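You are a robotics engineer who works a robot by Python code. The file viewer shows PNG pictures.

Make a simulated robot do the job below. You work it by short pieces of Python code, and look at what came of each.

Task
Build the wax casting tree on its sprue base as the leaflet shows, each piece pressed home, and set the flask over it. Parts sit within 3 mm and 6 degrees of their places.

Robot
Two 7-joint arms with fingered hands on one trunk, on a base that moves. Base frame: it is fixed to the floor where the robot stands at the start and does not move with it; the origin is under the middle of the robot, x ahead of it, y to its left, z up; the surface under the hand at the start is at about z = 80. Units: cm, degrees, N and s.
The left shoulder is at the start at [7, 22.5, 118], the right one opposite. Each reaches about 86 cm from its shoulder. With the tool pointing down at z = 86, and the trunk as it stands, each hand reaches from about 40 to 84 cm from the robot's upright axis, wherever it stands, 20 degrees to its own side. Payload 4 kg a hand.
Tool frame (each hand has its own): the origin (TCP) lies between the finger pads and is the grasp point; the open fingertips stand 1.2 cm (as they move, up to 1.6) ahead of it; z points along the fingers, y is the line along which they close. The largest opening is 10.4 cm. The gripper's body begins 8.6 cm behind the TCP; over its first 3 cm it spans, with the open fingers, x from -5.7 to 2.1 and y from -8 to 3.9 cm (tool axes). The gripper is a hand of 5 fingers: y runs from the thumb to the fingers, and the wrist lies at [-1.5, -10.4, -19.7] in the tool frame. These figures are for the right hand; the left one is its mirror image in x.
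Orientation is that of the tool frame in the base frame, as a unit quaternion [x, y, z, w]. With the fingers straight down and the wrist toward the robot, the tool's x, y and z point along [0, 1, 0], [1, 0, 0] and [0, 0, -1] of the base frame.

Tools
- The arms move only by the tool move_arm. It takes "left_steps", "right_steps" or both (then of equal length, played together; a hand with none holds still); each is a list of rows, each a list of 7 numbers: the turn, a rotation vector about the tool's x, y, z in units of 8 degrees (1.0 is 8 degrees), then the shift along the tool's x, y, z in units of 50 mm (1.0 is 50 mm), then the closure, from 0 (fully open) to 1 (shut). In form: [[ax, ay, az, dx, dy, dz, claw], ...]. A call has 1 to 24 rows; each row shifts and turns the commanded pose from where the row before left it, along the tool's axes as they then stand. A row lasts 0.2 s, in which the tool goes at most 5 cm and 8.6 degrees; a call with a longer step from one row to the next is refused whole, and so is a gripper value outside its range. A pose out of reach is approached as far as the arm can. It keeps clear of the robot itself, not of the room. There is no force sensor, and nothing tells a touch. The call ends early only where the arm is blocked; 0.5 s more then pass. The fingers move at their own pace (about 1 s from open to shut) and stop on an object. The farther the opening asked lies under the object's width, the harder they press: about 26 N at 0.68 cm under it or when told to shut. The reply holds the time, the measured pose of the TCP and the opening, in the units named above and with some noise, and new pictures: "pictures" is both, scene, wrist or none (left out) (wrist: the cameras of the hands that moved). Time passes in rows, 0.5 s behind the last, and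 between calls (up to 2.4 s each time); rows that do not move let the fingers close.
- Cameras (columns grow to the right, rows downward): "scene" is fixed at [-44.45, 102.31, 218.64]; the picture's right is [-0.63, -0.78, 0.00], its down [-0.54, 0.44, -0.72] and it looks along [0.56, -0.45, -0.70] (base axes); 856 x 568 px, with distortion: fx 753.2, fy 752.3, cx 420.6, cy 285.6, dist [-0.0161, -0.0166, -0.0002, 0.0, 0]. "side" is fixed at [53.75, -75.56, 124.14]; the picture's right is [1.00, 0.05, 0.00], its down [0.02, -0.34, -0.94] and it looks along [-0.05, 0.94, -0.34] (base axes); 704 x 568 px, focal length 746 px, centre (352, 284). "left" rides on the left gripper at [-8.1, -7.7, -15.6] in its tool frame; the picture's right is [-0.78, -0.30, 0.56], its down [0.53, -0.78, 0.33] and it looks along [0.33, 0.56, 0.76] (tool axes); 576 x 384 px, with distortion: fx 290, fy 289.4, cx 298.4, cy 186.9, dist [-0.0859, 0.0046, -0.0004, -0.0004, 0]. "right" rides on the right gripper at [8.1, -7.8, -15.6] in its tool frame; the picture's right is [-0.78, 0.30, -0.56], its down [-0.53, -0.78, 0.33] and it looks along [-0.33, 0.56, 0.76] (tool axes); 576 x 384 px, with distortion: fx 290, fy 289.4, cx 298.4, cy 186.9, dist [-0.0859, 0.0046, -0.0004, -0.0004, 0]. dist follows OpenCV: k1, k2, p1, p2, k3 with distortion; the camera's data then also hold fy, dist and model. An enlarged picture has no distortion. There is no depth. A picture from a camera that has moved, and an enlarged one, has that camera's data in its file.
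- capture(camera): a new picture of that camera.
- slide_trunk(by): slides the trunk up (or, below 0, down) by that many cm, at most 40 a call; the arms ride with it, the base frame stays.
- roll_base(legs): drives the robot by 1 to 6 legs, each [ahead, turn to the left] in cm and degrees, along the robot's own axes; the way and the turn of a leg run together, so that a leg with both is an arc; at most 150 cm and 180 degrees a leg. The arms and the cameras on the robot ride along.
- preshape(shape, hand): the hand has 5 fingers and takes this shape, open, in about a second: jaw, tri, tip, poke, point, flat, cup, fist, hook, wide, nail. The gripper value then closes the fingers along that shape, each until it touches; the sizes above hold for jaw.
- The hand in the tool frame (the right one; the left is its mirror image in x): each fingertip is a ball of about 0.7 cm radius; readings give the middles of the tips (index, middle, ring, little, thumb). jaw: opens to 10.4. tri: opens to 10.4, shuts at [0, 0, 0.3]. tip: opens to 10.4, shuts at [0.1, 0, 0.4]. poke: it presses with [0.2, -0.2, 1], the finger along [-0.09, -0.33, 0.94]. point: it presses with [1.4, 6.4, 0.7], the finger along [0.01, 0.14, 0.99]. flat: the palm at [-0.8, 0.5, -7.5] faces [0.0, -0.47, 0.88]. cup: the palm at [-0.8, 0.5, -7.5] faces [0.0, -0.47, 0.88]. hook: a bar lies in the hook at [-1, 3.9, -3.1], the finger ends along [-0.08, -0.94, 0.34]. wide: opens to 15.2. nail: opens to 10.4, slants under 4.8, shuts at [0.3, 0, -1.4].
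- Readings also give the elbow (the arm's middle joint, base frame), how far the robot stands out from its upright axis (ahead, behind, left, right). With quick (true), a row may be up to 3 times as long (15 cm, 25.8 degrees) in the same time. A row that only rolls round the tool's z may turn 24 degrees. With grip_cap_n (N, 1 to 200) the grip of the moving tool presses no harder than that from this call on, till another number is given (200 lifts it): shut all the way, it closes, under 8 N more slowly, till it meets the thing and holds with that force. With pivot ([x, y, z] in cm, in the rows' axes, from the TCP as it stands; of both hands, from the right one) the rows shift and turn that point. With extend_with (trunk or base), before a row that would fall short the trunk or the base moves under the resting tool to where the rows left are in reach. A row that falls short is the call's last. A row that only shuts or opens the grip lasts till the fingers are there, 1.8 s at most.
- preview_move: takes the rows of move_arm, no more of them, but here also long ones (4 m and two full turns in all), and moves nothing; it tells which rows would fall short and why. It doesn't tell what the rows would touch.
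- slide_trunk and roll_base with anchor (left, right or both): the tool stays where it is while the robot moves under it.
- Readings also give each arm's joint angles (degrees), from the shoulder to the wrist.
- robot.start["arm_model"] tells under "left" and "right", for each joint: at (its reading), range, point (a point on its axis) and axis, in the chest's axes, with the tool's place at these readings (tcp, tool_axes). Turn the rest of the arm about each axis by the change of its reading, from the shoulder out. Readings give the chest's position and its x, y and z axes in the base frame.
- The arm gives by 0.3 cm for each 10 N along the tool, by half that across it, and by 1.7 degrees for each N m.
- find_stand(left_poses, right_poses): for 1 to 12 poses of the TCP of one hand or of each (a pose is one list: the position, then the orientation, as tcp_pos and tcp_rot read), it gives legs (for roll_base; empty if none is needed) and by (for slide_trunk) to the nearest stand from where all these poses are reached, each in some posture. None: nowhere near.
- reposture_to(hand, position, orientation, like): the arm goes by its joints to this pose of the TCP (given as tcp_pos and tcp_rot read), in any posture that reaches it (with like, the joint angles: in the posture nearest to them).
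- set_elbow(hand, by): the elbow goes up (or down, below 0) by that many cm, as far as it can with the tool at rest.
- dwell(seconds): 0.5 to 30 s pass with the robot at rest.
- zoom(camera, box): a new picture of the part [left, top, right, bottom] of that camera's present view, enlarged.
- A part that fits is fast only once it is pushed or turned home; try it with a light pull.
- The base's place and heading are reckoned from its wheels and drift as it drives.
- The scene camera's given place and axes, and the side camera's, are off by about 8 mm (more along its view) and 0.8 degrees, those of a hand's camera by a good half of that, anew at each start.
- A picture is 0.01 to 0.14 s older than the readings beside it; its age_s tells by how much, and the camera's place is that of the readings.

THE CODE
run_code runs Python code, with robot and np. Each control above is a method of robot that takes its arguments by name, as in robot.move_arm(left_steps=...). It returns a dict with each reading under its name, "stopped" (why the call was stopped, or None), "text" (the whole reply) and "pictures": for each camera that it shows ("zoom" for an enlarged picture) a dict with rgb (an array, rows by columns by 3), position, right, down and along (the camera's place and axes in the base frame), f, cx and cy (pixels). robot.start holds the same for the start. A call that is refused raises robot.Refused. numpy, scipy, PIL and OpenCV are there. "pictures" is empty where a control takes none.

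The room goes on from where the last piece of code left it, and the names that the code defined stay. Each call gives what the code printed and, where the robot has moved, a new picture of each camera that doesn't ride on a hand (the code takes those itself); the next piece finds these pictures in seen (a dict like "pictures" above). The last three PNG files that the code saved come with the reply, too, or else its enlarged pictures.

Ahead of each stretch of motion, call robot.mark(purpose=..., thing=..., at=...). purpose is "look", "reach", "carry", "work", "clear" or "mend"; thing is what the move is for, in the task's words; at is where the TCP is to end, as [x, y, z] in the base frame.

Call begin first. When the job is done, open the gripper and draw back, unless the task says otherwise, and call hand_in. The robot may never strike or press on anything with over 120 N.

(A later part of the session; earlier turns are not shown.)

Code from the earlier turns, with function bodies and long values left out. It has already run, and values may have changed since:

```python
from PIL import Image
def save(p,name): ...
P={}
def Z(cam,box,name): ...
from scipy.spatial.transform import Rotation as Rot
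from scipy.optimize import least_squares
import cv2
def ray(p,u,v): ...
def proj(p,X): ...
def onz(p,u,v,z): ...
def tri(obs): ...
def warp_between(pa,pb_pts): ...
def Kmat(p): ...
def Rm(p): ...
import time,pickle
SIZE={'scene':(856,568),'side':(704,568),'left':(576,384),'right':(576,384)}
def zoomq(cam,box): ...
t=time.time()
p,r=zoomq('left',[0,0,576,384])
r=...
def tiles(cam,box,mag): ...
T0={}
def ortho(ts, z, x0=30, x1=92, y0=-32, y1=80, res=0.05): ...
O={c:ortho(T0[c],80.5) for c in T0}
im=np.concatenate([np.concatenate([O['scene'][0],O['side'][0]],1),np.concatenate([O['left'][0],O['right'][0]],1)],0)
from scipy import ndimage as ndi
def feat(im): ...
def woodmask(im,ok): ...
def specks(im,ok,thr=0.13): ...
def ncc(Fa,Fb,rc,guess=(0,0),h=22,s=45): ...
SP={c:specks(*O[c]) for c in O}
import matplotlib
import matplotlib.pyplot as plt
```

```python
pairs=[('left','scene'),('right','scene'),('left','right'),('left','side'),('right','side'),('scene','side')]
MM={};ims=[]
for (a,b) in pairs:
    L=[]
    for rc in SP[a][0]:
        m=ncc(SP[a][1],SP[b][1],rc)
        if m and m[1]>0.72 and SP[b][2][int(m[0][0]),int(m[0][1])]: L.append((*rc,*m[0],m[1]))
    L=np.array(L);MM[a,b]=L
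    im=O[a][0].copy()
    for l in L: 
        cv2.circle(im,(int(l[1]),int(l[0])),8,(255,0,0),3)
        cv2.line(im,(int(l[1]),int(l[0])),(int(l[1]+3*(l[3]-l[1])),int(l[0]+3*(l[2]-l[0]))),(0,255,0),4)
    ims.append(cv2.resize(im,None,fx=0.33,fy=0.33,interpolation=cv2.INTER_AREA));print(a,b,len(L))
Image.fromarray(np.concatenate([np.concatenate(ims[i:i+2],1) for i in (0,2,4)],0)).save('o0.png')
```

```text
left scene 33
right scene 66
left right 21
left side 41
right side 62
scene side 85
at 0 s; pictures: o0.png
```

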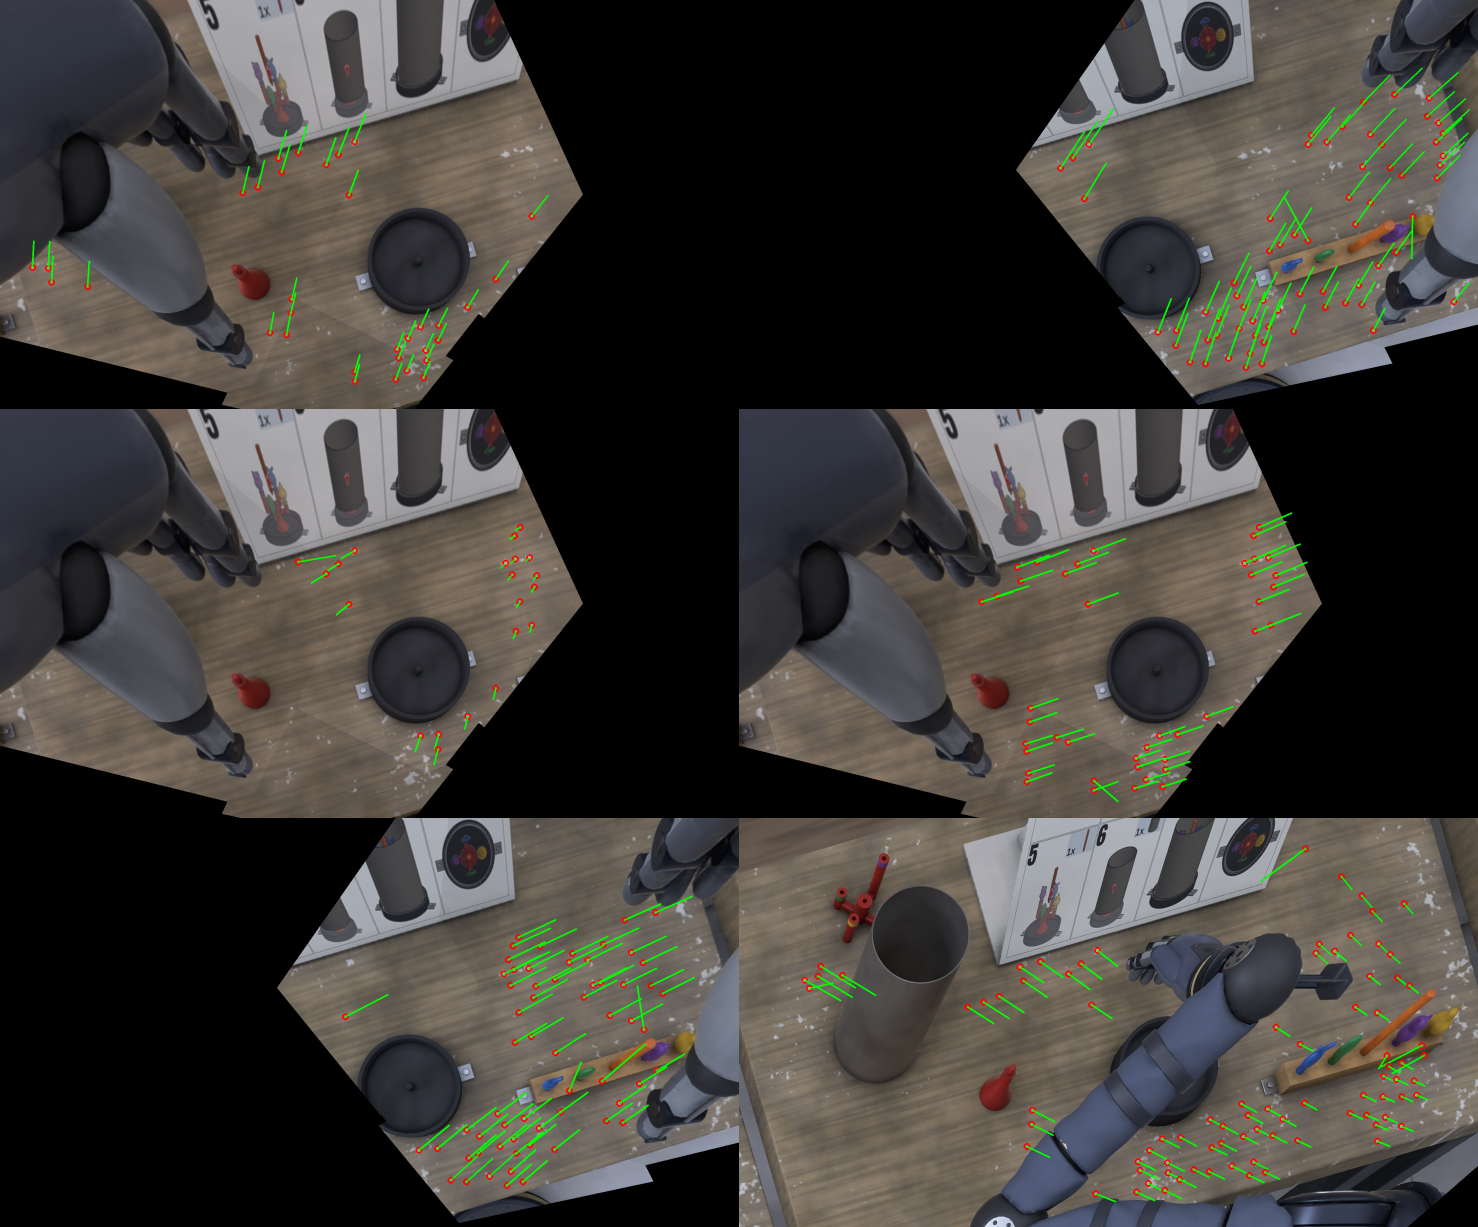

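```python
CAMS=['scene','side','left','right']
CAL={c:np.zeros(6) for c in CAMS}  # rotvec(rad, cam frame), shift (cm, cam frame)
def ortho_R(p):
    R=np.array([p['right'],p['down'],p['along']],float).T
    U,_,Vt=np.linalg.svd(R);return U@Vt
def corr(p,cam=None,cal=None,extra=None):
    cam=cam or p['cam']; c=(cal or CAL)[cam]
    R=ortho_R(p);q=dict(p)
    t=np.array(p['position'],float)+R@c[3:]
    R2=R@Rot.from_rotvec(c[:3]).as_matrix()
    q['position']=t;q['right'],q['down'],q['along']=R2.T
    return q
for n in P:
    P[n]['cam']={'s':'side','c':'scene','l':'left','r':'right'}[n[0]]
V={c:dict(cam=c,R=ortho_R(T0[c][0]),t=np.array(T0[c][0]['position'],float),hand=c in('left','right')) for c in CAMS}
def rc2xyz(rc,z,G=G): 
    rc=np.atleast_2d(rc);return np.stack([G['x1']-rc[:,0]*G['res'],G['y1']-rc[:,1]*G['res'],np.full(len(rc),z)],1)
def camdir(R,t,X):
    d=(X-t)@R;return d/np.linalg.norm(d,axis=1,keepdims=True)
PAIRS=[]
for (a,b),L in MM.items():
    da=camdir(V[a]['R'],V[a]['t'],rc2xyz(L[:,:2],80.5));db=camdir(V[b]['R'],V[b]['t'],rc2xyz(L[:,2:4],80.5))
    PAIRS.append((a,b,da,db))
def pdir(p,u,v):
    d=np.array([(u-p['cx'])/p['f'],(v-p['cy'])/p['f'],1]);return d/np.linalg.norm(d)
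PTS=[]
def addpt(obs): PTS.append([(P[n]['cam'] if 'view' not in P[n] else P[n]['view'],pdir(P[n],u,v)) for n,u,v in obs])
addpt([('s_base',352,344),('l_base',259,183),('r_base',228,183)])
addpt([('l_base',394,69),('r_base',426,231)])
addpt([('s_base',303,39),('l_cone',154,160),('c_cone',394,150)])
addpt([('s_rack',344,39),('c_rack',464,78),('r_rack',446,168)])
addpt([('c_rack',279,485),('r_rack',65,156)])
addpt([('s_rack',218,160),('c_rack',335,458),('r_rack',84,198)])
def vpose(v,cal,e=None):
    c=cal[v['cam']];R=v['R'];t=v['t']
    R2=R@Rot.from_rotvec(c[:3]).as_matrix();t2=t+R@c[3:]
    if e is not None:
        R2=Rot.from_rotvec(e[:3]).as_matrix()@R2;t2=t2+e[3:]
    return R2,t2
def unpack(x):
    cal={c:x[6*i:6*i+6] for i,c in enumerate(CAMS)}
    return cal,x[24]
def res(x):
    cal,zt=unpack(x);r=[]
    po={k:vpose(v,cal) for k,v in V.items()}
    for c in CAMS:
        s=1 if c in('scene','side') else 0.55
        r+=list(cal[c][:3]/np.radians(0.5*s))+list(cal[c][3:]/(0.6*s))
    r.append((zt-80)/1.0)
    pr=np.array(r);r=[]
    for a,b,da,db in PAIRS:
        X=[]
        for k,d in((a,da),(b,db)):
            R,t=po[k];w=d@R.T;X.append(t+w*((zt-t[2])/w[:,2])[:,None])
        e=(X[0]-X[1])[:,:2]/(np.array([0.04,0.08]) if 'side' in(a,b) else 0.04)
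        r.append(e.ravel())
    for ob in PTS:
        A=np.zeros((3,3));b=np.zeros(3);rs=[]
        for k,d in ob:
            R,t=po[k];w=R@d;M=np.eye(3)-np.outer(w,w);A+=M;b+=M@t;rs.append((t,M))
        X=np.linalg.solve(A,b)
        for t,M in rs:r.append(M@(X-t)/0.04)
    r=np.concatenate(r)
    return np.concatenate([pr,np.sign(r)*np.sqrt(4*np.log1p(r*r/4))])
x=np.zeros(25);x[24]=80
s=least_squares(res,x,x_scale=np.array(([0.01]*3+[1]*3)*4+[1]))
CAL,ZT=unpack(s.x)
for c in CAMS:print(c,np.degrees(CAL[c][:3]),CAL[c][3:])
print(ZT,np.median(abs(s.fun[25:])),s.fun[-45:])
cov=np.linalg.inv(s.jac.T@s.jac);print(np.sqrt(np.diag(cov)))
def C(n): return corr(P[n])
def tric(obs): return tri([(C(n),u,v) for n,u,v in obs])
print('peg top',tric([('s_base',352,344),('l_base',259,183),('r_base',228,183)]))
print('cone top',tric([('s_base',303,39),('l_cone',154,160),('c_cone',394,150)]))
print('rod top',tric([('s_rack',344,39),('c_rack',464,78),('r_rack',446,168)]))
Z('side',[250,60,450,200],'s_hands')['cam']='side'
```

```text
scene [-0.176 -0.175 -0.39 ] [ 0.872  0.102 -0.227]
side [ 0.157  0.055 -0.263] [-0.464 -0.109  0.744]
left [ 0.159  0.057 -0.151] [-0.08  -0.013 -0.298]
right [-0.245  0.686  0.221] [-0.012 -0.285  0.517]
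80.4609456793753 0.14676538407196824 [ 1.299 -0.09   0.672 -0.802  0.382 -0.052  0.596  0.365  0.164 -0.596 -0.365 -0.164 -0.463 -0.135 -0.362  0.756  0.317  0.497 -0.313 -0.184 -0.14
  0.031 -0.061 -0.125  0.159 -0.223  0.329 -0.19   0.284 -0.205  0.398  0.347  0.021 -0.398 -0.347 -0.021 -1.97   0.248  0.67   0.717  1.872 -1.175
  1.552 -1.998  0.582]
[0.    0.002 0.002 0.349 0.227 0.518 0.    0.002 0.001 0.304 0.241 0.346 0.001 0.001 0.002 0.205 0.208 0.209 0.002 0.001 0.002 0.207 0.209 0.208
 0.267]
peg top (array([51.715, 16.824, 83.008]), array([0.037, 0.064, 0.037]))
cone top (array([48.98 , 41.402, 86.395]), array([0.024, 0.039, 0.016]))
rod top (array([ 54.284, -12.436,  93.728]), array([0.006, 0.017, 0.016]))
at 0 s; pictures: s_hands.png
```

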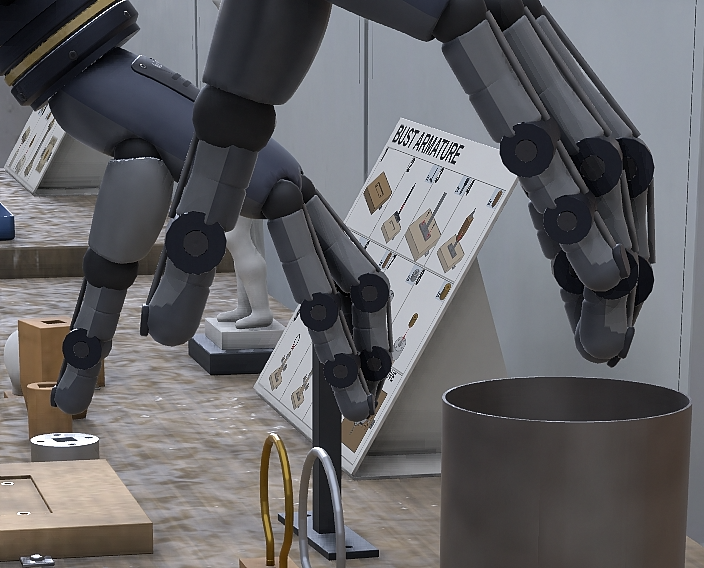

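```python
ST=dict(robot.start)
def tcp(h,s=None):
    s=s or ST
    return np.array(s[h+'_tcp_pos'],float),Rot.from_quat(s[h+'_tcp_rot']).as_matrix()
def tips(h,s=None):
    s=s or ST
    t,R=tcp(h,s);return t+np.array(s[h+'_fingertips'])@R.T
def ZA(cam,X,size,name=None):
    """enlarged picture around a base-frame point X, size cm high"""
    p0=last_cam(cam)
    uv=proj(corr(p0,cam),X)[0];d=(np.array(X)-p0['position'])@p0['along']
    W,H=SIZE[cam];h=max(size*p0['f']/d,H/6.0);w=h*W/H
    l=np.clip(uv[0]-w/2,0,W-w);t=np.clip(uv[1]-h/2,0,H-h)
    p,_=zoomq(cam,[l,t,l+w,t+h])
    if name:P[name]=p
    return p
def last_cam(cam):
    if cam in('scene','side'): return robot.start['pictures'][cam]
    return robot.capture(camera=cam)['pictures'][cam]
def circ(im,p,X,r,col=(0,255,0)):
    q=corr(p)
    for x in np.atleast_2d(X):
        d=x-q['position'];n=d/np.linalg.norm(d);a=np.cross(n,[0.1,0.2,1]);a/=np.linalg.norm(a);b=np.cross(n,a)
        th=np.linspace(0,2*np.pi,40)
        uv=proj(q,x+r*(np.outer(np.cos(th),a)+np.outer(np.sin(th),b)))
        cv2.polylines(im,[np.round(uv*16).astype(np.int32)],True,col,1,cv2.LINE_AA,4)
    return im
def br(im,g=0.7): return (255*(im/255.)**g).astype(np.uint8)
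ims=[]
for cam,h,i in [('side','right',4),('side','right',1),('side','left',4),('side','left',0),('scene','right',4),('scene','left',0)]:
    p=ZA(cam,tips(h)[i],4,'tip_%s_%s_%d'%(cam,h,i))
    im=circ(br(p['rgb']),p,tips(h),0.7)
    uv=proj(corr(p),tips(h)[i])[0];print(cam,h,i,uv,p['f'])
    c=cv2.getRectSubPix(im,(240,240),tuple(uv));ims.append(cv2.resize(c,None,fx=2,fy=2,interpolation=cv2.INTER_CUBIC))
Image.fromarray(np.concatenate([np.concatenate(ims[:3],1),np.concatenate(ims[3:],1)],0)).save('o0.png')
ims=[]
for cam,h,i in [('left','left',4),('left','left',0),('right','right',4),('right','right',0)]:
    p=ZA(cam,tips(h)[i],4,'tip_%s_%s_%d'%(cam,h,i))
    im=circ(br(p['rgb']),p,tips(h),0.7)
    uv=proj(corr(p),tips(h)[i])[0];print(cam,h,i,uv,p['f'])
    ims.append(im)
Image.fromarray(np.concatenate([np.concatenate(ims[:2],1),np.concatenate(ims[2:],1)],0)).save('o1.png')
```

```text
side right 4 [353.392 283.252] 4457.7
side right 1 [352.278 284.3  ] 4448.1
side left 4 [350.466 282.406] 4457.7
side left 0 [351.685 282.036] 4457.7
scene right 4 [427.311 285.192] 4495.8
scene left 0 [429.957 283.598] 4507.4
left left 4 [284.261 182.66 ] 1367.0
left left 0 [285.73  190.064] 1726.2
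right right 4 [291.915 184.941] 1368.6
right right 0 [287.121 192.184] 1726.2
at 0 s; pictures: o0.png, o1.png
```

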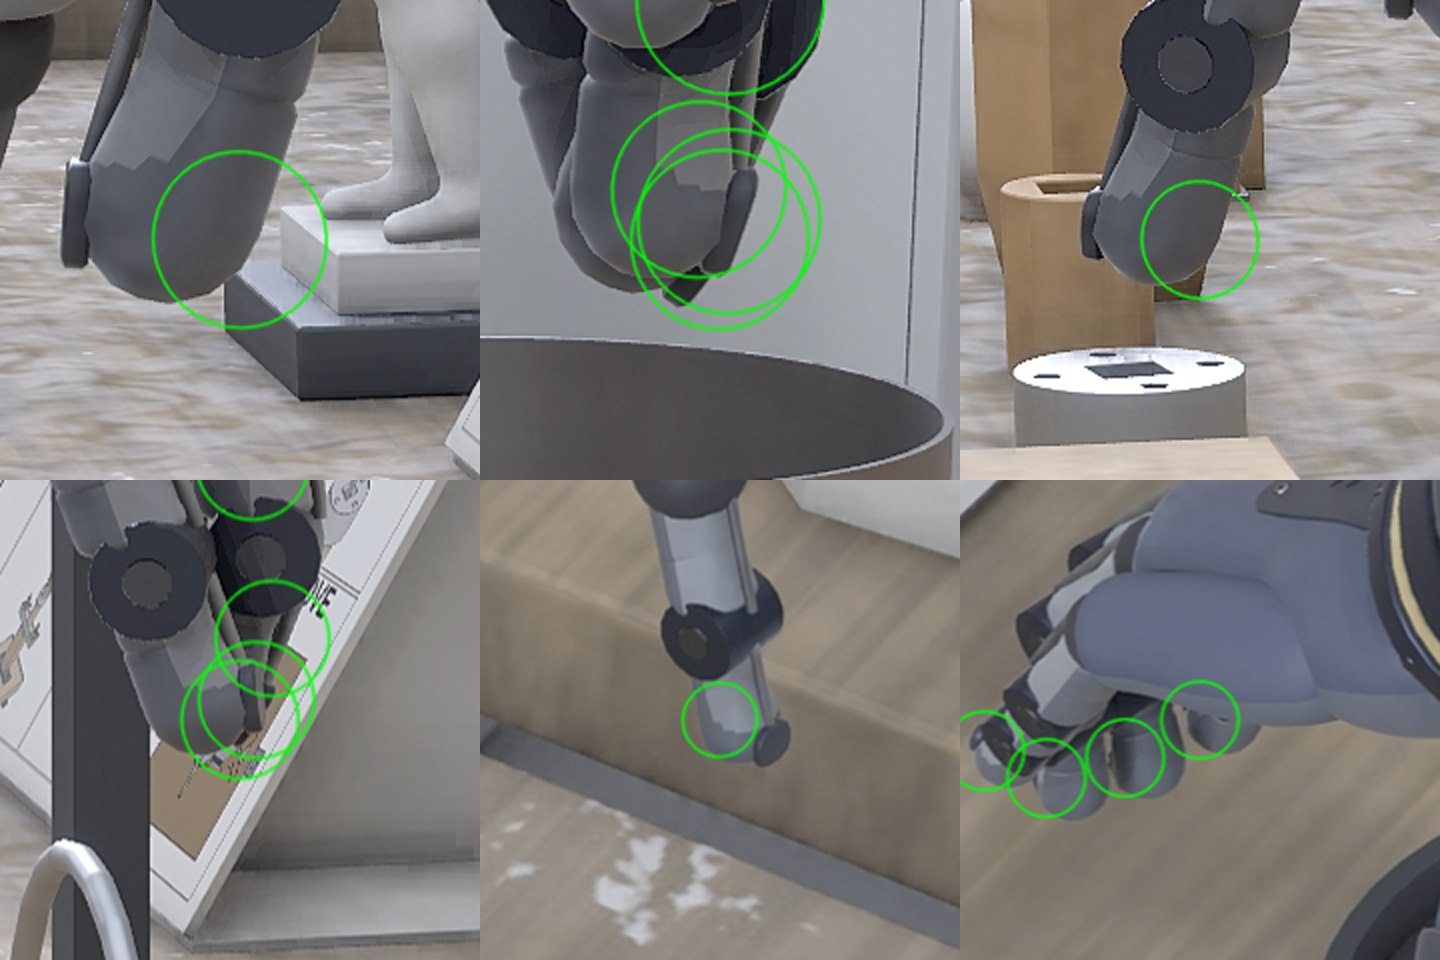

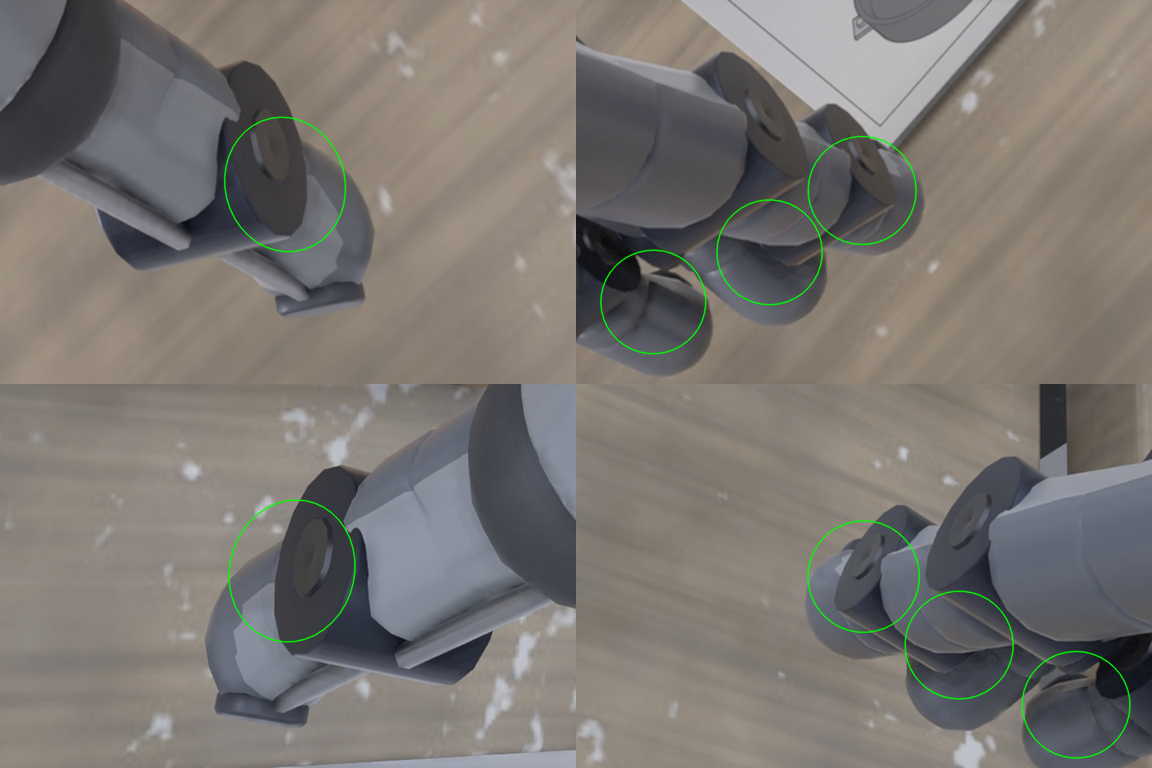

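```python
CTRL=[]
def addctrl(n,u,v,X,sig=0.08):
    CTRL.append((P[n].get('view',P[n]['cam']),pdir(P[n],u,v),np.array(X),sig))
addctrl('tip_side_right_4',353.4-36,283.3-10,tips('right')[4])
addctrl('tip_side_right_1',352.3-45,284.3-12.5,tips('right')[1])
addctrl('tip_side_left_4',350.5-21.5,282.4-7,tips('left')[4])
addctrl('tip_side_left_0',351.7-20.5,282-9,tips('left')[0])
addctrl('tip_scene_right_4',427.3+6.5,285.2+3.5,tips('right')[4],0.12)
uv=proj(corr(P['tip_scene_left_0']),tips('left')[1])[0];addctrl('tip_scene_left_0',uv[0]+13,uv[1]+5,tips('left')[1],0.12)
addctrl('tip_left_left_4',314,230,tips('left')[4])
addctrl('tip_left_left_0',297,204,tips('left')[0])
addctrl('tip_left_left_0',200,274,tips('left')[1])
addctrl('tip_right_right_4',268,261,tips('right')[4])
addctrl('tip_right_right_0',281,224,tips('right')[0])
addctrl('tip_right_right_0',384,294,tips('right')[1])
def rob(r): return np.sign(r)*np.sqrt(4*np.log1p(r*r/4))
def solveBA(verbose=True):
    global CAL,ZT,VE
    hv=[k for k,v in V.items() if v['hand']]
    def unpack(x):
        cal={c:x[6*i:6*i+6] for i,c in enumerate(CAMS)}
        e={k:x[25+6*i:31+6*i] for i,k in enumerate(hv)}
        return cal,x[24],e
    def res(x,parts=False):
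        cal,zt,e=unpack(x);r=[]
        po={k:vpose(v,cal,e.get(k)) for k,v in V.items()}
        for c in CAMS:
            s=1 if c in('scene','side') else 0.55
            r+=list(cal[c][:3]/np.radians(0.5*s))+list(cal[c][3:]/(0.6*s))
        r.append((zt-80)/1.0)
        for k in hv:
            sg=V[k].get('sig',(0.1,0.04))
            r+=list(e[k][:3]/np.radians(sg[0]))+list(e[k][3:]/sg[1])
        pr=np.array(r);r1=[];r2=[];r3=[]
        for a,b,da,db in PAIRS:
            X=[]
            for k,d in((a,da),(b,db)):
                R,t=po[k];w=d@R.T;X.append(t+w*((zt-t[2])/w[:,2])[:,None])
            r1.append(((X[0]-X[1])[:,:2]/(np.array([0.025,0.06]) if 'side' in(a,b) else 0.025)).ravel())
        for ob in PTS:
            A=np.zeros((3,3));b=np.zeros(3);rs=[]
            for k,d in ob:
                R,t=po[k];w=R@d;M=np.eye(3)-np.outer(w,w);A+=M;b+=M@t;rs.append((t,M))
            X=np.linalg.solve(A,b)
            for t,M in rs:r2.append(M@(X-t)/0.04)
        for k,d,X,sg in CTRL:
            R,t=po[k];w=R@d;r3.append((np.eye(3)-np.outer(w,w))@(X-t)/sg)
        if parts:return pr,r1,r2,r3
        return np.concatenate([pr,rob(np.concatenate(r1+r2+r3))])
    x=np.concatenate([CAL[c] for c in CAMS]+[[ZT]]+[VE.get(k,np.zeros(6)) for k in hv])
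    s=least_squares(res,x,x_scale=np.array(([0.01]*3+[1]*3)*4+[1]+([0.01]*3+[1]*3)*len(hv)))
    CAL,ZT,VE=unpack(s.x)
    if verbose:
        for c in CAMS:print(c,np.degrees(CAL[c][:3]),CAL[c][3:])
        for k in hv:print(' view',k,np.degrees(VE[k][:3]),VE[k][3:])
        sd=np.sqrt(np.diag(np.linalg.inv(s.jac.T@s.jac)))
        pr,r1,r2,r3=res(s.x,True)
        print('ZT',ZT,'+-',sd[24],'pair med',np.array([np.median(abs(r)) for r in r1]))
        print('ctrl',np.array([np.linalg.norm(r)*c[3] for r,c in zip(r3,CTRL)]))
VE={}
solveBA()
def corr(p,cam=None):
    cam=cam or p['cam'];q=dict(p)
    k=p.get('view')
    if k is None and cam in('left','right'):
        for kk,v in V.items():
            if v['cam']==cam and np.allclose(v['t'],p['position'],atol=1e-3):k=kk
    R2,t=vpose(dict(cam=cam,R=ortho_R(p),t=np.array(p['position'],float)),CAL,VE.get(k))
    q['position']=t;q['right'],q['down'],q['along']=R2.T
    return q
print('peg top',tric([('s_base',352,344),('l_base',259,183),('r_base',228,183)]))
print('cone top',tric([('s_base',303,39),('l_cone',154,160),('c_cone',394,150)]))
print('rod top',tric([('s_rack',344,39),('c_rack',464,78),('r_rack',446,168)]))
```

```text
scene [-0.17  -0.217 -0.425] [ 0.552  0.023 -0.562]
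side [ 0.156  0.005 -0.281] [0.196 0.117 0.444]
left [ 0.12   0.032 -0.172] [-0.226 -0.294  0.113]
right [-0.19   0.598  0.159] [ 0.074 -0.692  0.876]
 view left [-0.021 -0.018  0.007] [0.005 0.001 0.002]
 view right [-0.057 -0.03  -0.056] [ 0.015  0.    -0.006]
ZT 80.15410106187996 +- 0.06902228062037839 pair med [0.225 0.212 0.107 0.197 0.127 0.258]
ctrl [0.016 0.096 0.013 0.077 0.164 0.092 0.142 0.076 0.037 0.205 0.021 0.066]
peg top (array([52.299, 16.909, 82.712]), array([0.038, 0.066, 0.037]))
cone top (array([49.528, 41.591, 86.114]), array([0.027, 0.041, 0.015]))
rod top (array([ 54.907, -12.479,  93.48 ]), array([0.006, 0.017, 0.015]))
at 0 s; pictures: none, as the robot has not moved
```

```python
p=ZA('scene',[76,61.5,83],10,'c_hub');save(p,'o0.png')
p=ZA('side',[72,60,84],10,'s_hub');save(p,'o1.png')
p=ZA('side',[50.5,30,83],10,'s_cone');save(p,'o2.png')
```

```text
at 0 s; pictures: o0.png, o1.png, o2.png
```

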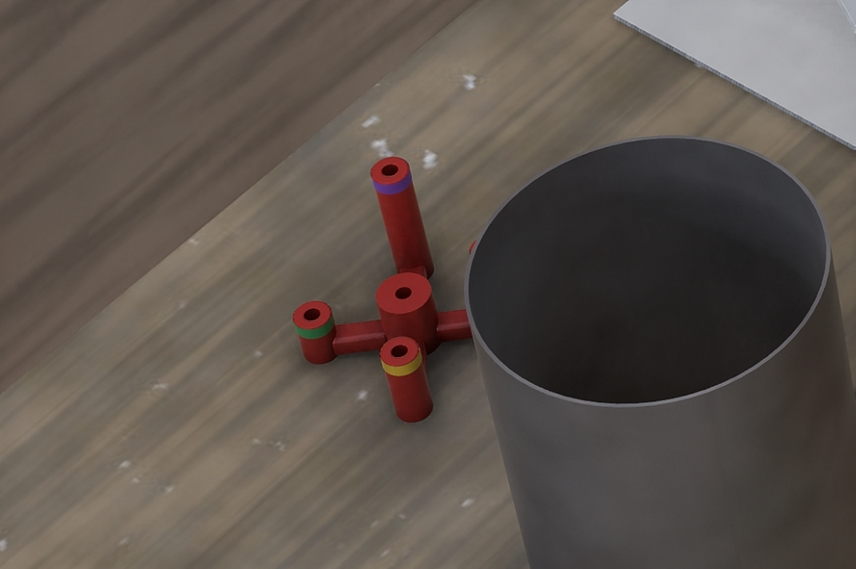

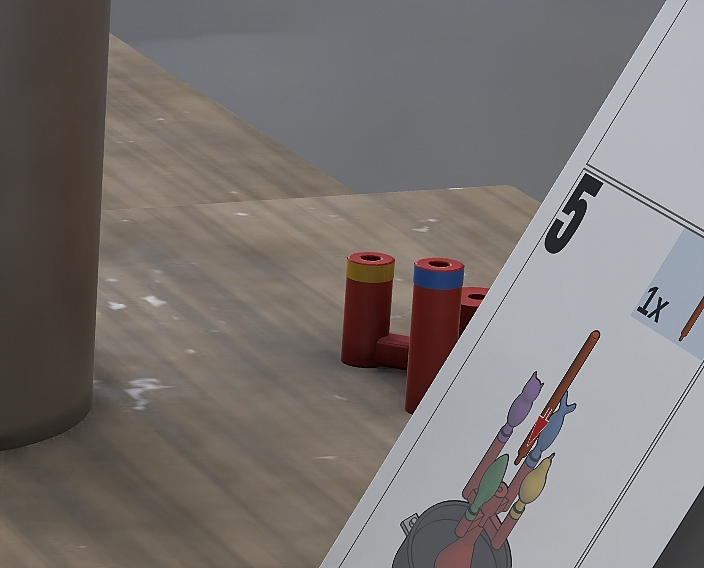

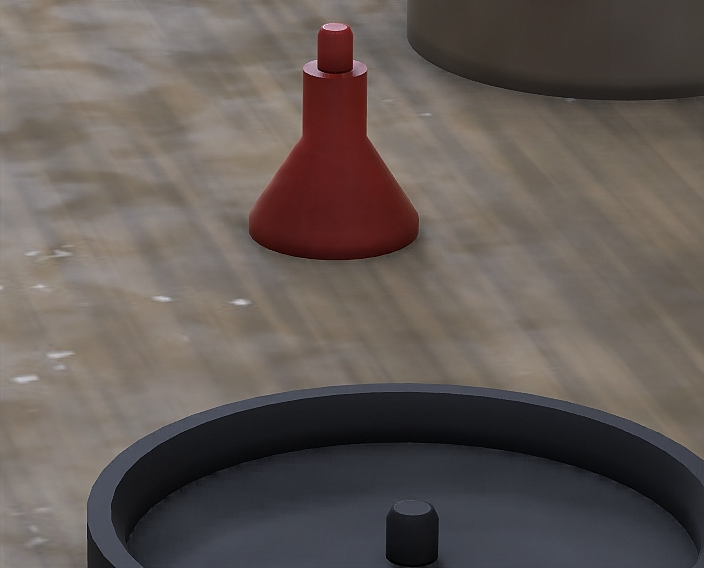

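```python
hubc,e=tric([('c_hub',403,293),('s_hub',478,297)]);print('hub centre top',hubc,e)
ye,e=tric([('c_hub',399.5,351),('s_hub',371,258.5)]);print('yellow top',ye,e)
d=ye[:2]-hubc[:2];print('R',np.linalg.norm(d),np.degrees(np.arctan2(d[1],d[0])))
def axis_z(n,u,v,xy):
    o,dd=ray(C(n),u,v);s=((np.array(xy)-o[:2])@dd[:2])/(dd[:2]@dd[:2]);X=o+s*dd;return X[2],np.linalg.norm(X[:2]-xy)
r90=np.array([[0,-1],[1,0]])
print('purple',axis_z('c_hub',389.5,170,hubc[:2]-d))
print('green',axis_z('c_hub',312,314.5,hubc[:2]-r90@d))
print('blue',axis_z('s_hub',439,264,hubc[:2]+r90@d))
def scale(n,X): q=C(n);return ((np.array(X)-q['position'])@q['along'])/q['f']
print('post dia',48*scale('s_hub',ye),'hole',20*scale('s_hub',ye),'centre dia',55*scale('c_hub',hubc),'hole',16*scale('c_hub',hubc))
cone=np.array([49.528,41.591])
for nm,v in dict(top=26,shoulder=69,neckend=136,rim=216,bottom=229).items():print(nm,axis_z('s_cone',335,v,cone))
sc=scale('s_cone',[*cone,84]);print('peg',35*sc,'neck',64*sc,'foot',170*sc)
peg=np.array([52.3,16.91]);sc=scale('s_cone',[*peg,82]);print('base peg',52*sc,axis_z('s_cone',412,508,peg),axis_z('s_base',352,375,peg))
def fitcircle(obs,x0):
    def r(x):
        out=[]
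        for n,pts in obs:
            q=C(n)
            for u,v in pts:
                X=onz(q,u,v,x[2]);out.append(np.linalg.norm(X[:2]-x[:2])-x[3])
        return np.array(out)
    s=least_squares(r,x0);return s.x,np.abs(s.fun).max()
print('rim outer',fitcircle([('s_base',[(146,350),(560,355),(353,265),(353,436)]),('l_base',[(103,195),(458,170),(300,49)]),('r_base',[(230,43),(413,185)])],[52,17,83,7.5]))
print('rim inner',fitcircle([('s_base',[(162,345),(544,350),(353,271),(353,422)]),('l_base',[(113,195),(441,170),(270,314)]),('r_base',[(230,53),(397,185),(10,195)])],[52,17,83,7]))
print('floor',fitcircle([('s_base',[(353,303),(200,334),(500,334)]),('l_base',[(300,76),(124,200)]),('r_base',[(230,67),(29,200)])],[52,17,81.5,7]))
sR=tric([('l_base',394,69),('r_base',426,231)])[0];sL=onz(C('l_base'),143,319,sR[2]);print(sR,sL,(sR+sL)/2,np.degrees(np.arctan2(*(sL-sR)[[1,0]]))-90)
p=ZA('side',[58,58,90],22,'s_flask');save(p,'o0.png')
p=ZA('side',[54,-6,85],10,'s_rack1');save(p,'o1.png')
p=ZA('side',[56.5,-19,85],10,'s_rack2');save(p,'o2.png')
```

```text
hub centre top [76.302 62.476 82.904] [0.007 0.007]
yellow top [73.077 64.252 83.596] [0.011 0.011]
R 3.6815879190562826 151.15257993956226
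purple (np.float64(86.19518515062981), np.float64(0.01374187146741944))
green (np.float64(82.30245143902815), np.float64(0.007254784250583928))
blue (np.float64(84.91142849011743), np.float64(0.021106701352288672))
post dia 1.547746113947851 hole 0.6448942141449379 centre dia 2.197090685777729 hole 0.6391536540444303
top (np.float64(86.14215806785225), np.float64(0.03699291164901145))
shoulder (np.float64(84.89193707014607), np.float64(0.04851768471203135))
neckend (np.float64(82.92669591797464), np.float64(0.06663366369570846))
rim (np.float64(80.55223626126543), np.float64(0.08852192570803386))
bottom (np.float64(80.16348082710675), np.float64(0.09210555690404523))
peg 0.97128306855363 neck 1.776060468212352 foot 4.7176606186890595
base peg 1.1781376922035165 (np.float64(82.71638345667623), np.float64(0.033761595232086904)) (np.float64(81.53278796820014), np.float64(0.043204209169295245))
rim outer (array([52.315, 16.88 , 82.733,  7.35 ]), np.float64(0.05616186532869083))
rim inner (array([52.3  , 16.925, 82.815,  6.711]), np.float64(0.16142958229528492))
floor (array([52.362, 16.879, 81.575,  6.51 ]), np.float64(0.11034577052817074))
[54.679  8.843 80.831] [49.821 24.877 80.831] [52.25  16.86  80.831] 16.856031436372163
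at 0 s; pictures: o0.png, o1.png, o2.png
```

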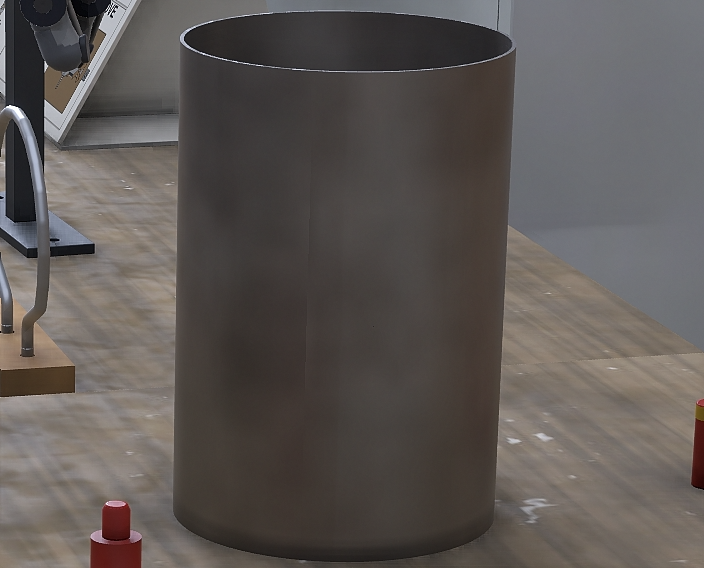

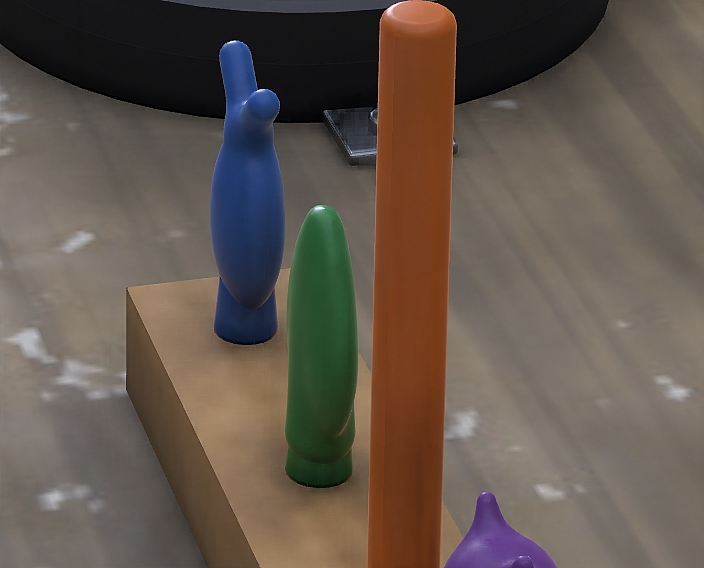

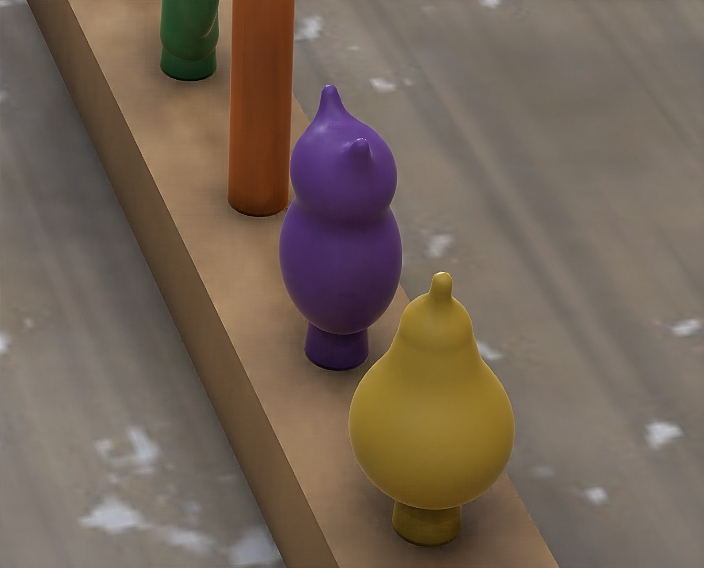

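```python
fl,e=fitcircle([('s_flask',[(179.5,38),(517,44),(348,10),(348,72)]),('c_hub',[(464,290),(668,136),(831,250),(620,406)])],[60,58,98,6.3]);print('flask top',fl,e)
print('flask foot',fitcircle([('s_flask',[(174,512),(494,520),(335,562)]),('c_flask',[(480,543),(625,430),(372,495)])],[60,58,80,6.3]))
# rack top corners
c1=tric([('s_rack1',127,287),('c_rack',335,458),('r_rack',84,198)]);print(c1)
c2=tric([('s_rack',391,524),('c_rack',606,143)]);print(c2)
zr=(c1[0][2]+c2[0][2])/2;dr=c2[0]-c1[0];print('rack top',zr,'yaw',np.degrees(np.arctan2(dr[1],dr[0]))+90,np.linalg.norm(dr))
FIG={}
for nm,o in dict(fish=[('s_rack1',245.5,331),('c_rack',321,411)],leaf=[('s_rack1',319,471),('c_rack',380.5,343)],rod=[('s_rack2',258.5,201),('c_rack',439.5,278)],owl=[('s_rack2',336.5,352),('c_rack',495.5,214)],pear=[('s_rack2',426.5,524),('c_rack',549,151)]).items():
    X,e=tric(o);FIG[nm]=X;print(nm,X,e,[onz(C(n),u,v,zr) for n,u,v in o])
A=np.array(list(FIG.values()));print(np.diff(A,axis=0))
for nm,n,lst in [('fish','s_rack1',[(248,218,74),(249,135,50)]),('leaf','s_rack1',[(322,345,70),(320,208,0),(319,471,66)]),('owl','s_rack2',[(341,255,122),(344,175,106)]),('pear','s_rack2',[(432,427,166),(436,325,74)]),('rod','s_rack1',[(418,15,77)])]:
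    for u,v,w in lst:
        z=axis_z(n,u,v,FIG[nm][:2]);print(nm,z,w*scale(n,[*FIG[nm][:2],z[0]]))
print('fins',tric([('s_rack1',235,54),('c_rack',319,336)]),tric([('s_rack1',262,106),('c_rack',343,308)]))
print('ears',tric([('s_rack2',329,89),('c_rack',498,141)]),tric([('s_rack2',360,143),('c_rack',517,118)]))
print('stem',tric([('s_rack2',442,278),('c_rack',565,63)]))
q=C('c_flask');print('leaflet corners',onz(q,679,123,80.15),onz(C('c_hub'),615,15,80.3))
```

```text
flask top [57.567 59.817 99.07   6.427] 0.06569296174880002
flask foot (array([57.597, 59.816, 80.129,  6.428]), np.float64(0.029131928230660797))
(array([49.691, -1.437, 82.3  ]), array([0.092, 0.103, 0.114]))
(array([ 56.653, -24.407,  82.337]), array([0.025, 0.025]))
rack top 82.31840277610272 yaw 16.85937284203486 24.002364974028886
fish [52.064 -2.997 82.314] [0.008 0.008] [array([52.058, -3.012, 82.318]), array([52.071, -2.995, 82.318])]
leaf [53.503 -7.756 82.336] [0.011 0.011] [array([53.493, -7.738, 82.318]), array([53.528, -7.771, 82.318])]
rod [ 54.921 -12.538  82.326] [0.017 0.017] [array([ 54.937, -12.511,  82.318]), array([ 54.907, -12.543,  82.318])]
owl [ 56.35  -17.292  82.339] [0.004 0.004] [array([ 56.355, -17.26 ,  82.318]), array([ 56.36 , -17.309,  82.318])]
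pear [ 57.809 -22.035  82.366] [0.026 0.026] [array([ 57.79 , -21.996,  82.318]), array([ 57.877, -22.082,  82.318])]
[[ 1.438 -4.759  0.021]
 [ 1.419 -4.782 -0.009]
 [ 1.429 -4.754  0.012]
 [ 1.46  -4.744  0.027]]
fish (np.float64(84.65262345565348), np.float64(0.01063237624393702)) 1.350545207549281
fish (np.float64(86.34447524024233), np.float64(0.008253730507418774)) 0.9061108193100452
leaf (np.float64(84.82347541672397), np.float64(0.001866125298442848)) 1.205136314990839
leaf (np.float64(87.47189179464726), np.float64(0.08281868291685167)) 0.0
leaf (np.float64(82.32931888733822), np.float64(0.009848589685996082)) 1.1487639540346217
owl (np.float64(84.41507545718987), np.float64(0.0210061046854311)) 2.200226223004881
owl (np.float64(86.09255028245533), np.float64(0.022242130316398066)) 1.8956623080028323
pear (np.float64(84.32032676732354), np.float64(0.006753494860407711)) 2.7945965197807565
pear (np.float64(86.34741602841649), np.float64(0.020028878980226747)) 1.2322780536335323
rod (np.float64(93.47216052117503), np.float64(0.003833928426876815)) 1.1961027662070522
fins (array([51.736, -1.992, 87.441]), array([0.041, 0.041])) (array([52.323, -3.921, 87.411]), array([0.002, 0.002]))
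ears (array([ 56.038, -16.376,  87.249]), array([0.056, 0.056])) (array([ 56.576, -18.067,  87.246]), array([0.028, 0.028]))
stem (array([ 57.815, -22.178,  87.35 ]), array([0.031, 0.031]))
leaflet corners [69.135 41.34  80.15 ] [87.142 46.812 80.3  ]
at 0 s; pictures: none, as the robot has not moved
```

```python
from scipy.spatial.transform import Slerp
KIT=16.86
def Rdown(psi,tilt=0,pitch=0):
    a=np.radians(psi)
    R=np.array([[-np.sin(a),np.cos(a),0],[np.cos(a),np.sin(a),0],[0,0,-1]]).T
    return R@Rot.from_euler('y',tilt,degrees=True).as_matrix()@Rot.from_euler('x',pitch,degrees=True).as_matrix()
def quat(R): return Rot.from_matrix(R).as_quat()
def pose7(t,R): return [float(v) for v in list(t)+list(quat(R))]
CMD={h:[tcp(h)[0].copy(),Rdown(0)] for h in('left','right')}
CLO={'left':0.0,'right':0.0}
def torows(t0,R0,poses,clos):
    rows=[]
    for (t,R),c in zip(poses,clos):
        w=np.degrees(Rot.from_matrix(R0.T@R).as_rotvec())/8;d=R0.T@(t-t0)/5
        rows.append([float(v) for v in (*w,*d,np.clip(c,0,1))]);t0,R0=t,R
    return rows
def path(h,wps,v=3.0,w=6.5,n=None,blend=3.0,start=None,ease=True):
    """wps: list of (pos,R,closure); corners are rounded; returns poses and closures"""
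    t0,R0,c0=start or (CMD[h][0],CMD[h][1],CLO[h])
    W=[(np.array(t0,float),R0,c0)]
    for t,R,c in wps:
        W.append((W[-1][0] if t is None else np.array(t,float),W[-1][1] if R is None else R,W[-1][2] if c is None else c))
    L=[max(np.linalg.norm(b[0]-a[0])/v,np.degrees(Rot.from_matrix(a[1].T@b[1]).magnitude())/w,1e-3) for a,b in zip(W,W[1:])]
    S=np.concatenate([[0],np.cumsum(L)]);sl=Slerp(S,Rot.from_matrix([x[1] for x in W]));Pp=np.array([x[0] for x in W]);Cc=[x[2] for x in W]
    N=n or max(1,int(np.ceil(S[-1]*(1.25 if ease else 1))))
    u=np.arange(1,N+1)/N
    if ease:
        uu=np.linspace(0,1,401);vel=np.minimum(1,np.minimum(uu,1-uu)/0.2+0.15);cs=np.concatenate([[0],np.cumsum((vel[1:]+vel[:-1])/2)]);u=np.interp(u,uu,cs/cs[-1])
    poses=[];cl=[]
    for s in u*S[-1]:
        b=min(blend/v,s,S[-1]-s);ss=np.clip(s+np.linspace(-b,b,9),0,S[-1])
        poses.append((np.array([np.interp(ss,S,Pp[:,k]).mean() for k in range(3)]),sl(ss).mean().as_matrix()));cl.append(np.interp(s,S,Cc))
    return poses,cl
def gapc(g): return 1-g/10.4
def preview(h,poses,cl,show=True):
    rows=torows(*CMD[h],poses,cl);r=robot.preview_move(**{h+'_steps':rows})
    if show:print(r['text'])
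    return r
po,cl=path('left',[([49.5,41.6,91],Rdown(0),gapc(4.5)),([49.5,41.6,83.9],None,None)])
print(len(po));r=preview('left',po,cl);print(r.keys())
po,cl=path('left',[([49.5,41.6,83.9],Rdown(0),gapc(4.5)),([49.5,41.6,90],None,None),([52.3,16.9,90],None,None),([52.3,16.9,85],None,None)],v=4.5)
r=preview('left',po,cl)
print(robot.find_stand(left_poses=[pose7([76.3,62.5,82.4],Rdown(-73.85))])['text'])
print(robot.find_stand(left_poses=[pose7([76.3,62.5,82.4],Rdown(-73.85)),pose7([52.3,16.9,89],Rdown(61.9))])['text'])
print(robot.find_stand(left_poses=[pose7([76.3,62.5,83],Rdown(-28.85)),pose7([52.3,16.9,89],Rdown(106.9))])['text'])
```

```text
11
every row is in reach
left fingertips at the last pose, as now bent (base frame): [[55.3, 41.1, 83.6], [55.4, 42.8, 83.5], [55.5, 44.5, 83.9], [55.2, 46.0, 85.8], [43.6, 41.7, 83.7]]
dict_keys(['stopped', 'text', 'every row is in reach', 'left fingertips at the last pose, as now bent (base frame)', 'pictures'])
every row is in reach
left fingertips at the last pose, as now bent (base frame): [[58.1, 16.4, 84.7], [58.2, 18.1, 84.6], [58.3, 19.8, 85.0], [58.0, 21.3, 86.9], [46.4, 17.0, 84.8]]
legs: [[0.0, 36.9], [37.5, 0.0], [0.0, -36.9]]
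by: 0.0
legs: [[0.0, 45.0], [31.82, 0.0], [0.0, -60.0]]
by: -10.0
legs: [[0.0, 33.7], [27.04, 0.0], [0.0, -33.7]]
by: 0.0
at 0 s; pictures: scene, side
```

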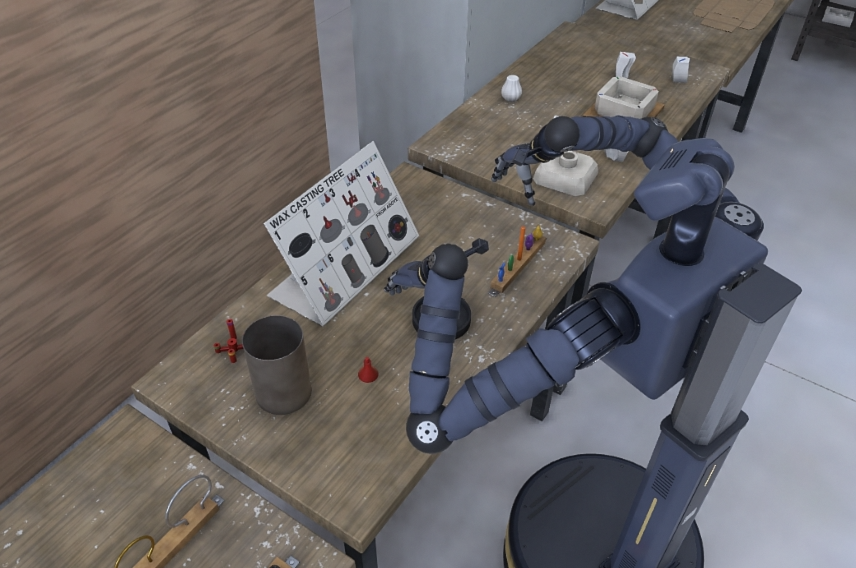

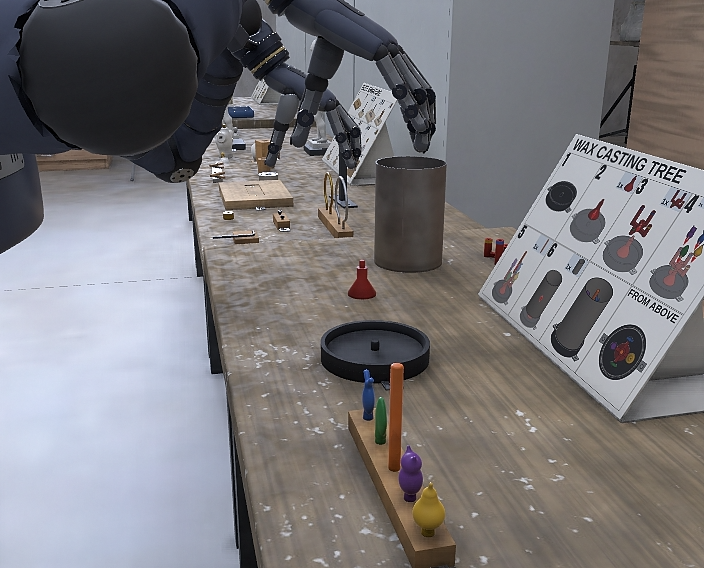

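```python
LOG=[]
def upd(r):
    for k,v in r.items():
        if k not in('pictures','text'):ST[k]=v
    LOG.append({k:v for k,v in r.items() if k!='pictures'})
def report(h):
    t,R=tcp(h);e=t-CMD[h][0];w=np.degrees(Rot.from_matrix(R@CMD[h][1].T).as_rotvec())
    print(h,'t=%.1f'%ST['time_s'],'tcp',t,'err',e,'rot err',w,'gap',ST[h+'_finger_gap'],'stopped',ST['stopped'])
    print('   joints',ST[h+'_joint angles'],'elbow',ST[h+'_elbow'],'chest',ST['chest position'])
    print('   tips',ST[h+'_fingertips'])
def run(quiet=False,**kw):
    hs=[h for h in('left','right') if h in kw];plans={h:kw.pop(h) for h in hs}
    n=len(plans[hs[0]][0]);r=None
    for i in range(0,n,24):
        a={h+'_steps':torows(*CMD[h],plans[h][0][i:i+24],plans[h][1][i:i+24]) for h in hs}
        r=robot.move_arm(**a,pictures='none',**kw);upd(r)
        for h in hs:
            j=min(n,i+24)-1;CMD[h]=[plans[h][0][j][0].copy(),plans[h][0][j][1].copy()];CLO[h]=float(plans[h][1][j])
        if r['stopped']:print('STOPPED',r['text']);break
    if not quiet:
        for h in hs:report(h)
    return r
def mark(p,thing,at): robot.mark(purpose=p,thing=thing,at=[round(float(v),1) for v in at])
mark('reach','wax sprue cone',[49.5,41.6,83.9])
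r=robot.preshape(shape='tip',hand='left');upd(r);report('left')
r=run(left=path('left',[([49.53,41.6,90.0],Rdown(0),gapc(3.6))]))
print(r['text'])
p=ZA('side',[49.5,41.6,90],22);save(p,'o0.png')
p=robot.capture(camera='left')['pictures']['left'];save(p,'o1.png')
```

```text
left t=0.9 tcp [ 42.37  31.97 104.14] err [-0.01  0.    0.01] rot err [-0.081 -0.081 -0.081] gap 10.31 stopped None
   joints [25.7, 54.4, 4.5, 135.8, 58.7, -108.4, 35.5] elbow [17.18, 49.42, 101.52] chest [0.02, 0.12, 118.03]
   tips [[-0.05, 5.76, 0.3], [0.88, -0.35, -4.23], [2.48, -0.74, -5.02], [3.6, -0.89, -5.5], [0.0, -5.9, 0.17]]
left t=3.0 tcp [49.35 41.67 90.06] err [-0.18  0.07  0.06] rot err [ 0.     0.    -0.081] gap 3.67 stopped None
   joints [4.5, 54.0, 6.4, 112.6, 49.4, -76.6, 14.9] elbow [10.49, 49.2, 99.08] chest [0.03, 0.12, 118.04]
   tips [[-0.09, 2.38, 0.37], [0.85, -0.37, -4.74], [2.49, -0.7, -5.64], [3.61, -0.77, -6.11], [-0.01, -2.8, 0.28]]
time_s: 3.0
left_tcp_pos: [49.35, 41.67, 90.06]
left_tcp_rot: [0.708, 0.707, 0.0, 0.0]
left_finger_gap: 3.67
left_shape: tip
left_fingertips: [[-0.09, 2.38, 0.37], [0.85, -0.37, -4.74], [2.49, -0.7, -5.64], [3.61, -0.77, -6.11], [-0.01, -2.8, 0.28]]
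left_joint angles: [4.5, 54.0, 6.4, 112.6, 49.4, -76.6, 14.9]
left_elbow: [10.49, 49.2, 99.08]
right_tcp_pos: [50.84, -2.77, 112.7]
right_tcp_rot: [0.707, 0.708, 0.0, 0.001]
right_finger_gap: 10.35
right_shape: jaw
right_fingertips: [[0.61, 5.78, 0.28], [-1.07, 5.88, 0.41], [-2.78, 5.86, -0.01], [-4.32, 5.73, -1.92], [0.03, -5.86, 0.18]]
right_joint angles: [94.2, 21.8, -68.0, 108.4, -117.0, 106.3, -103.3]
right_elbow: [38.24, -33.05, 121.31]
left joints allow a turn about the tool's z of: [190.0, -70.0]
trunk travel left (down, up): [-67.5, 26.5]
robot x, y, heading: [0.01, -0.18, 0.2]
stands out: [58.4, 27.0, 56.9, 39.9]
chest position: [0.03, 0.12, 118.04]
chest axes: [[1.0, 0.0, -0.0002], [0.0, 1.0, -0.0001], [0.0002, 0.0001, 1.0]]
at 3 s; pictures: scene, side, o0.png, o1.png
```

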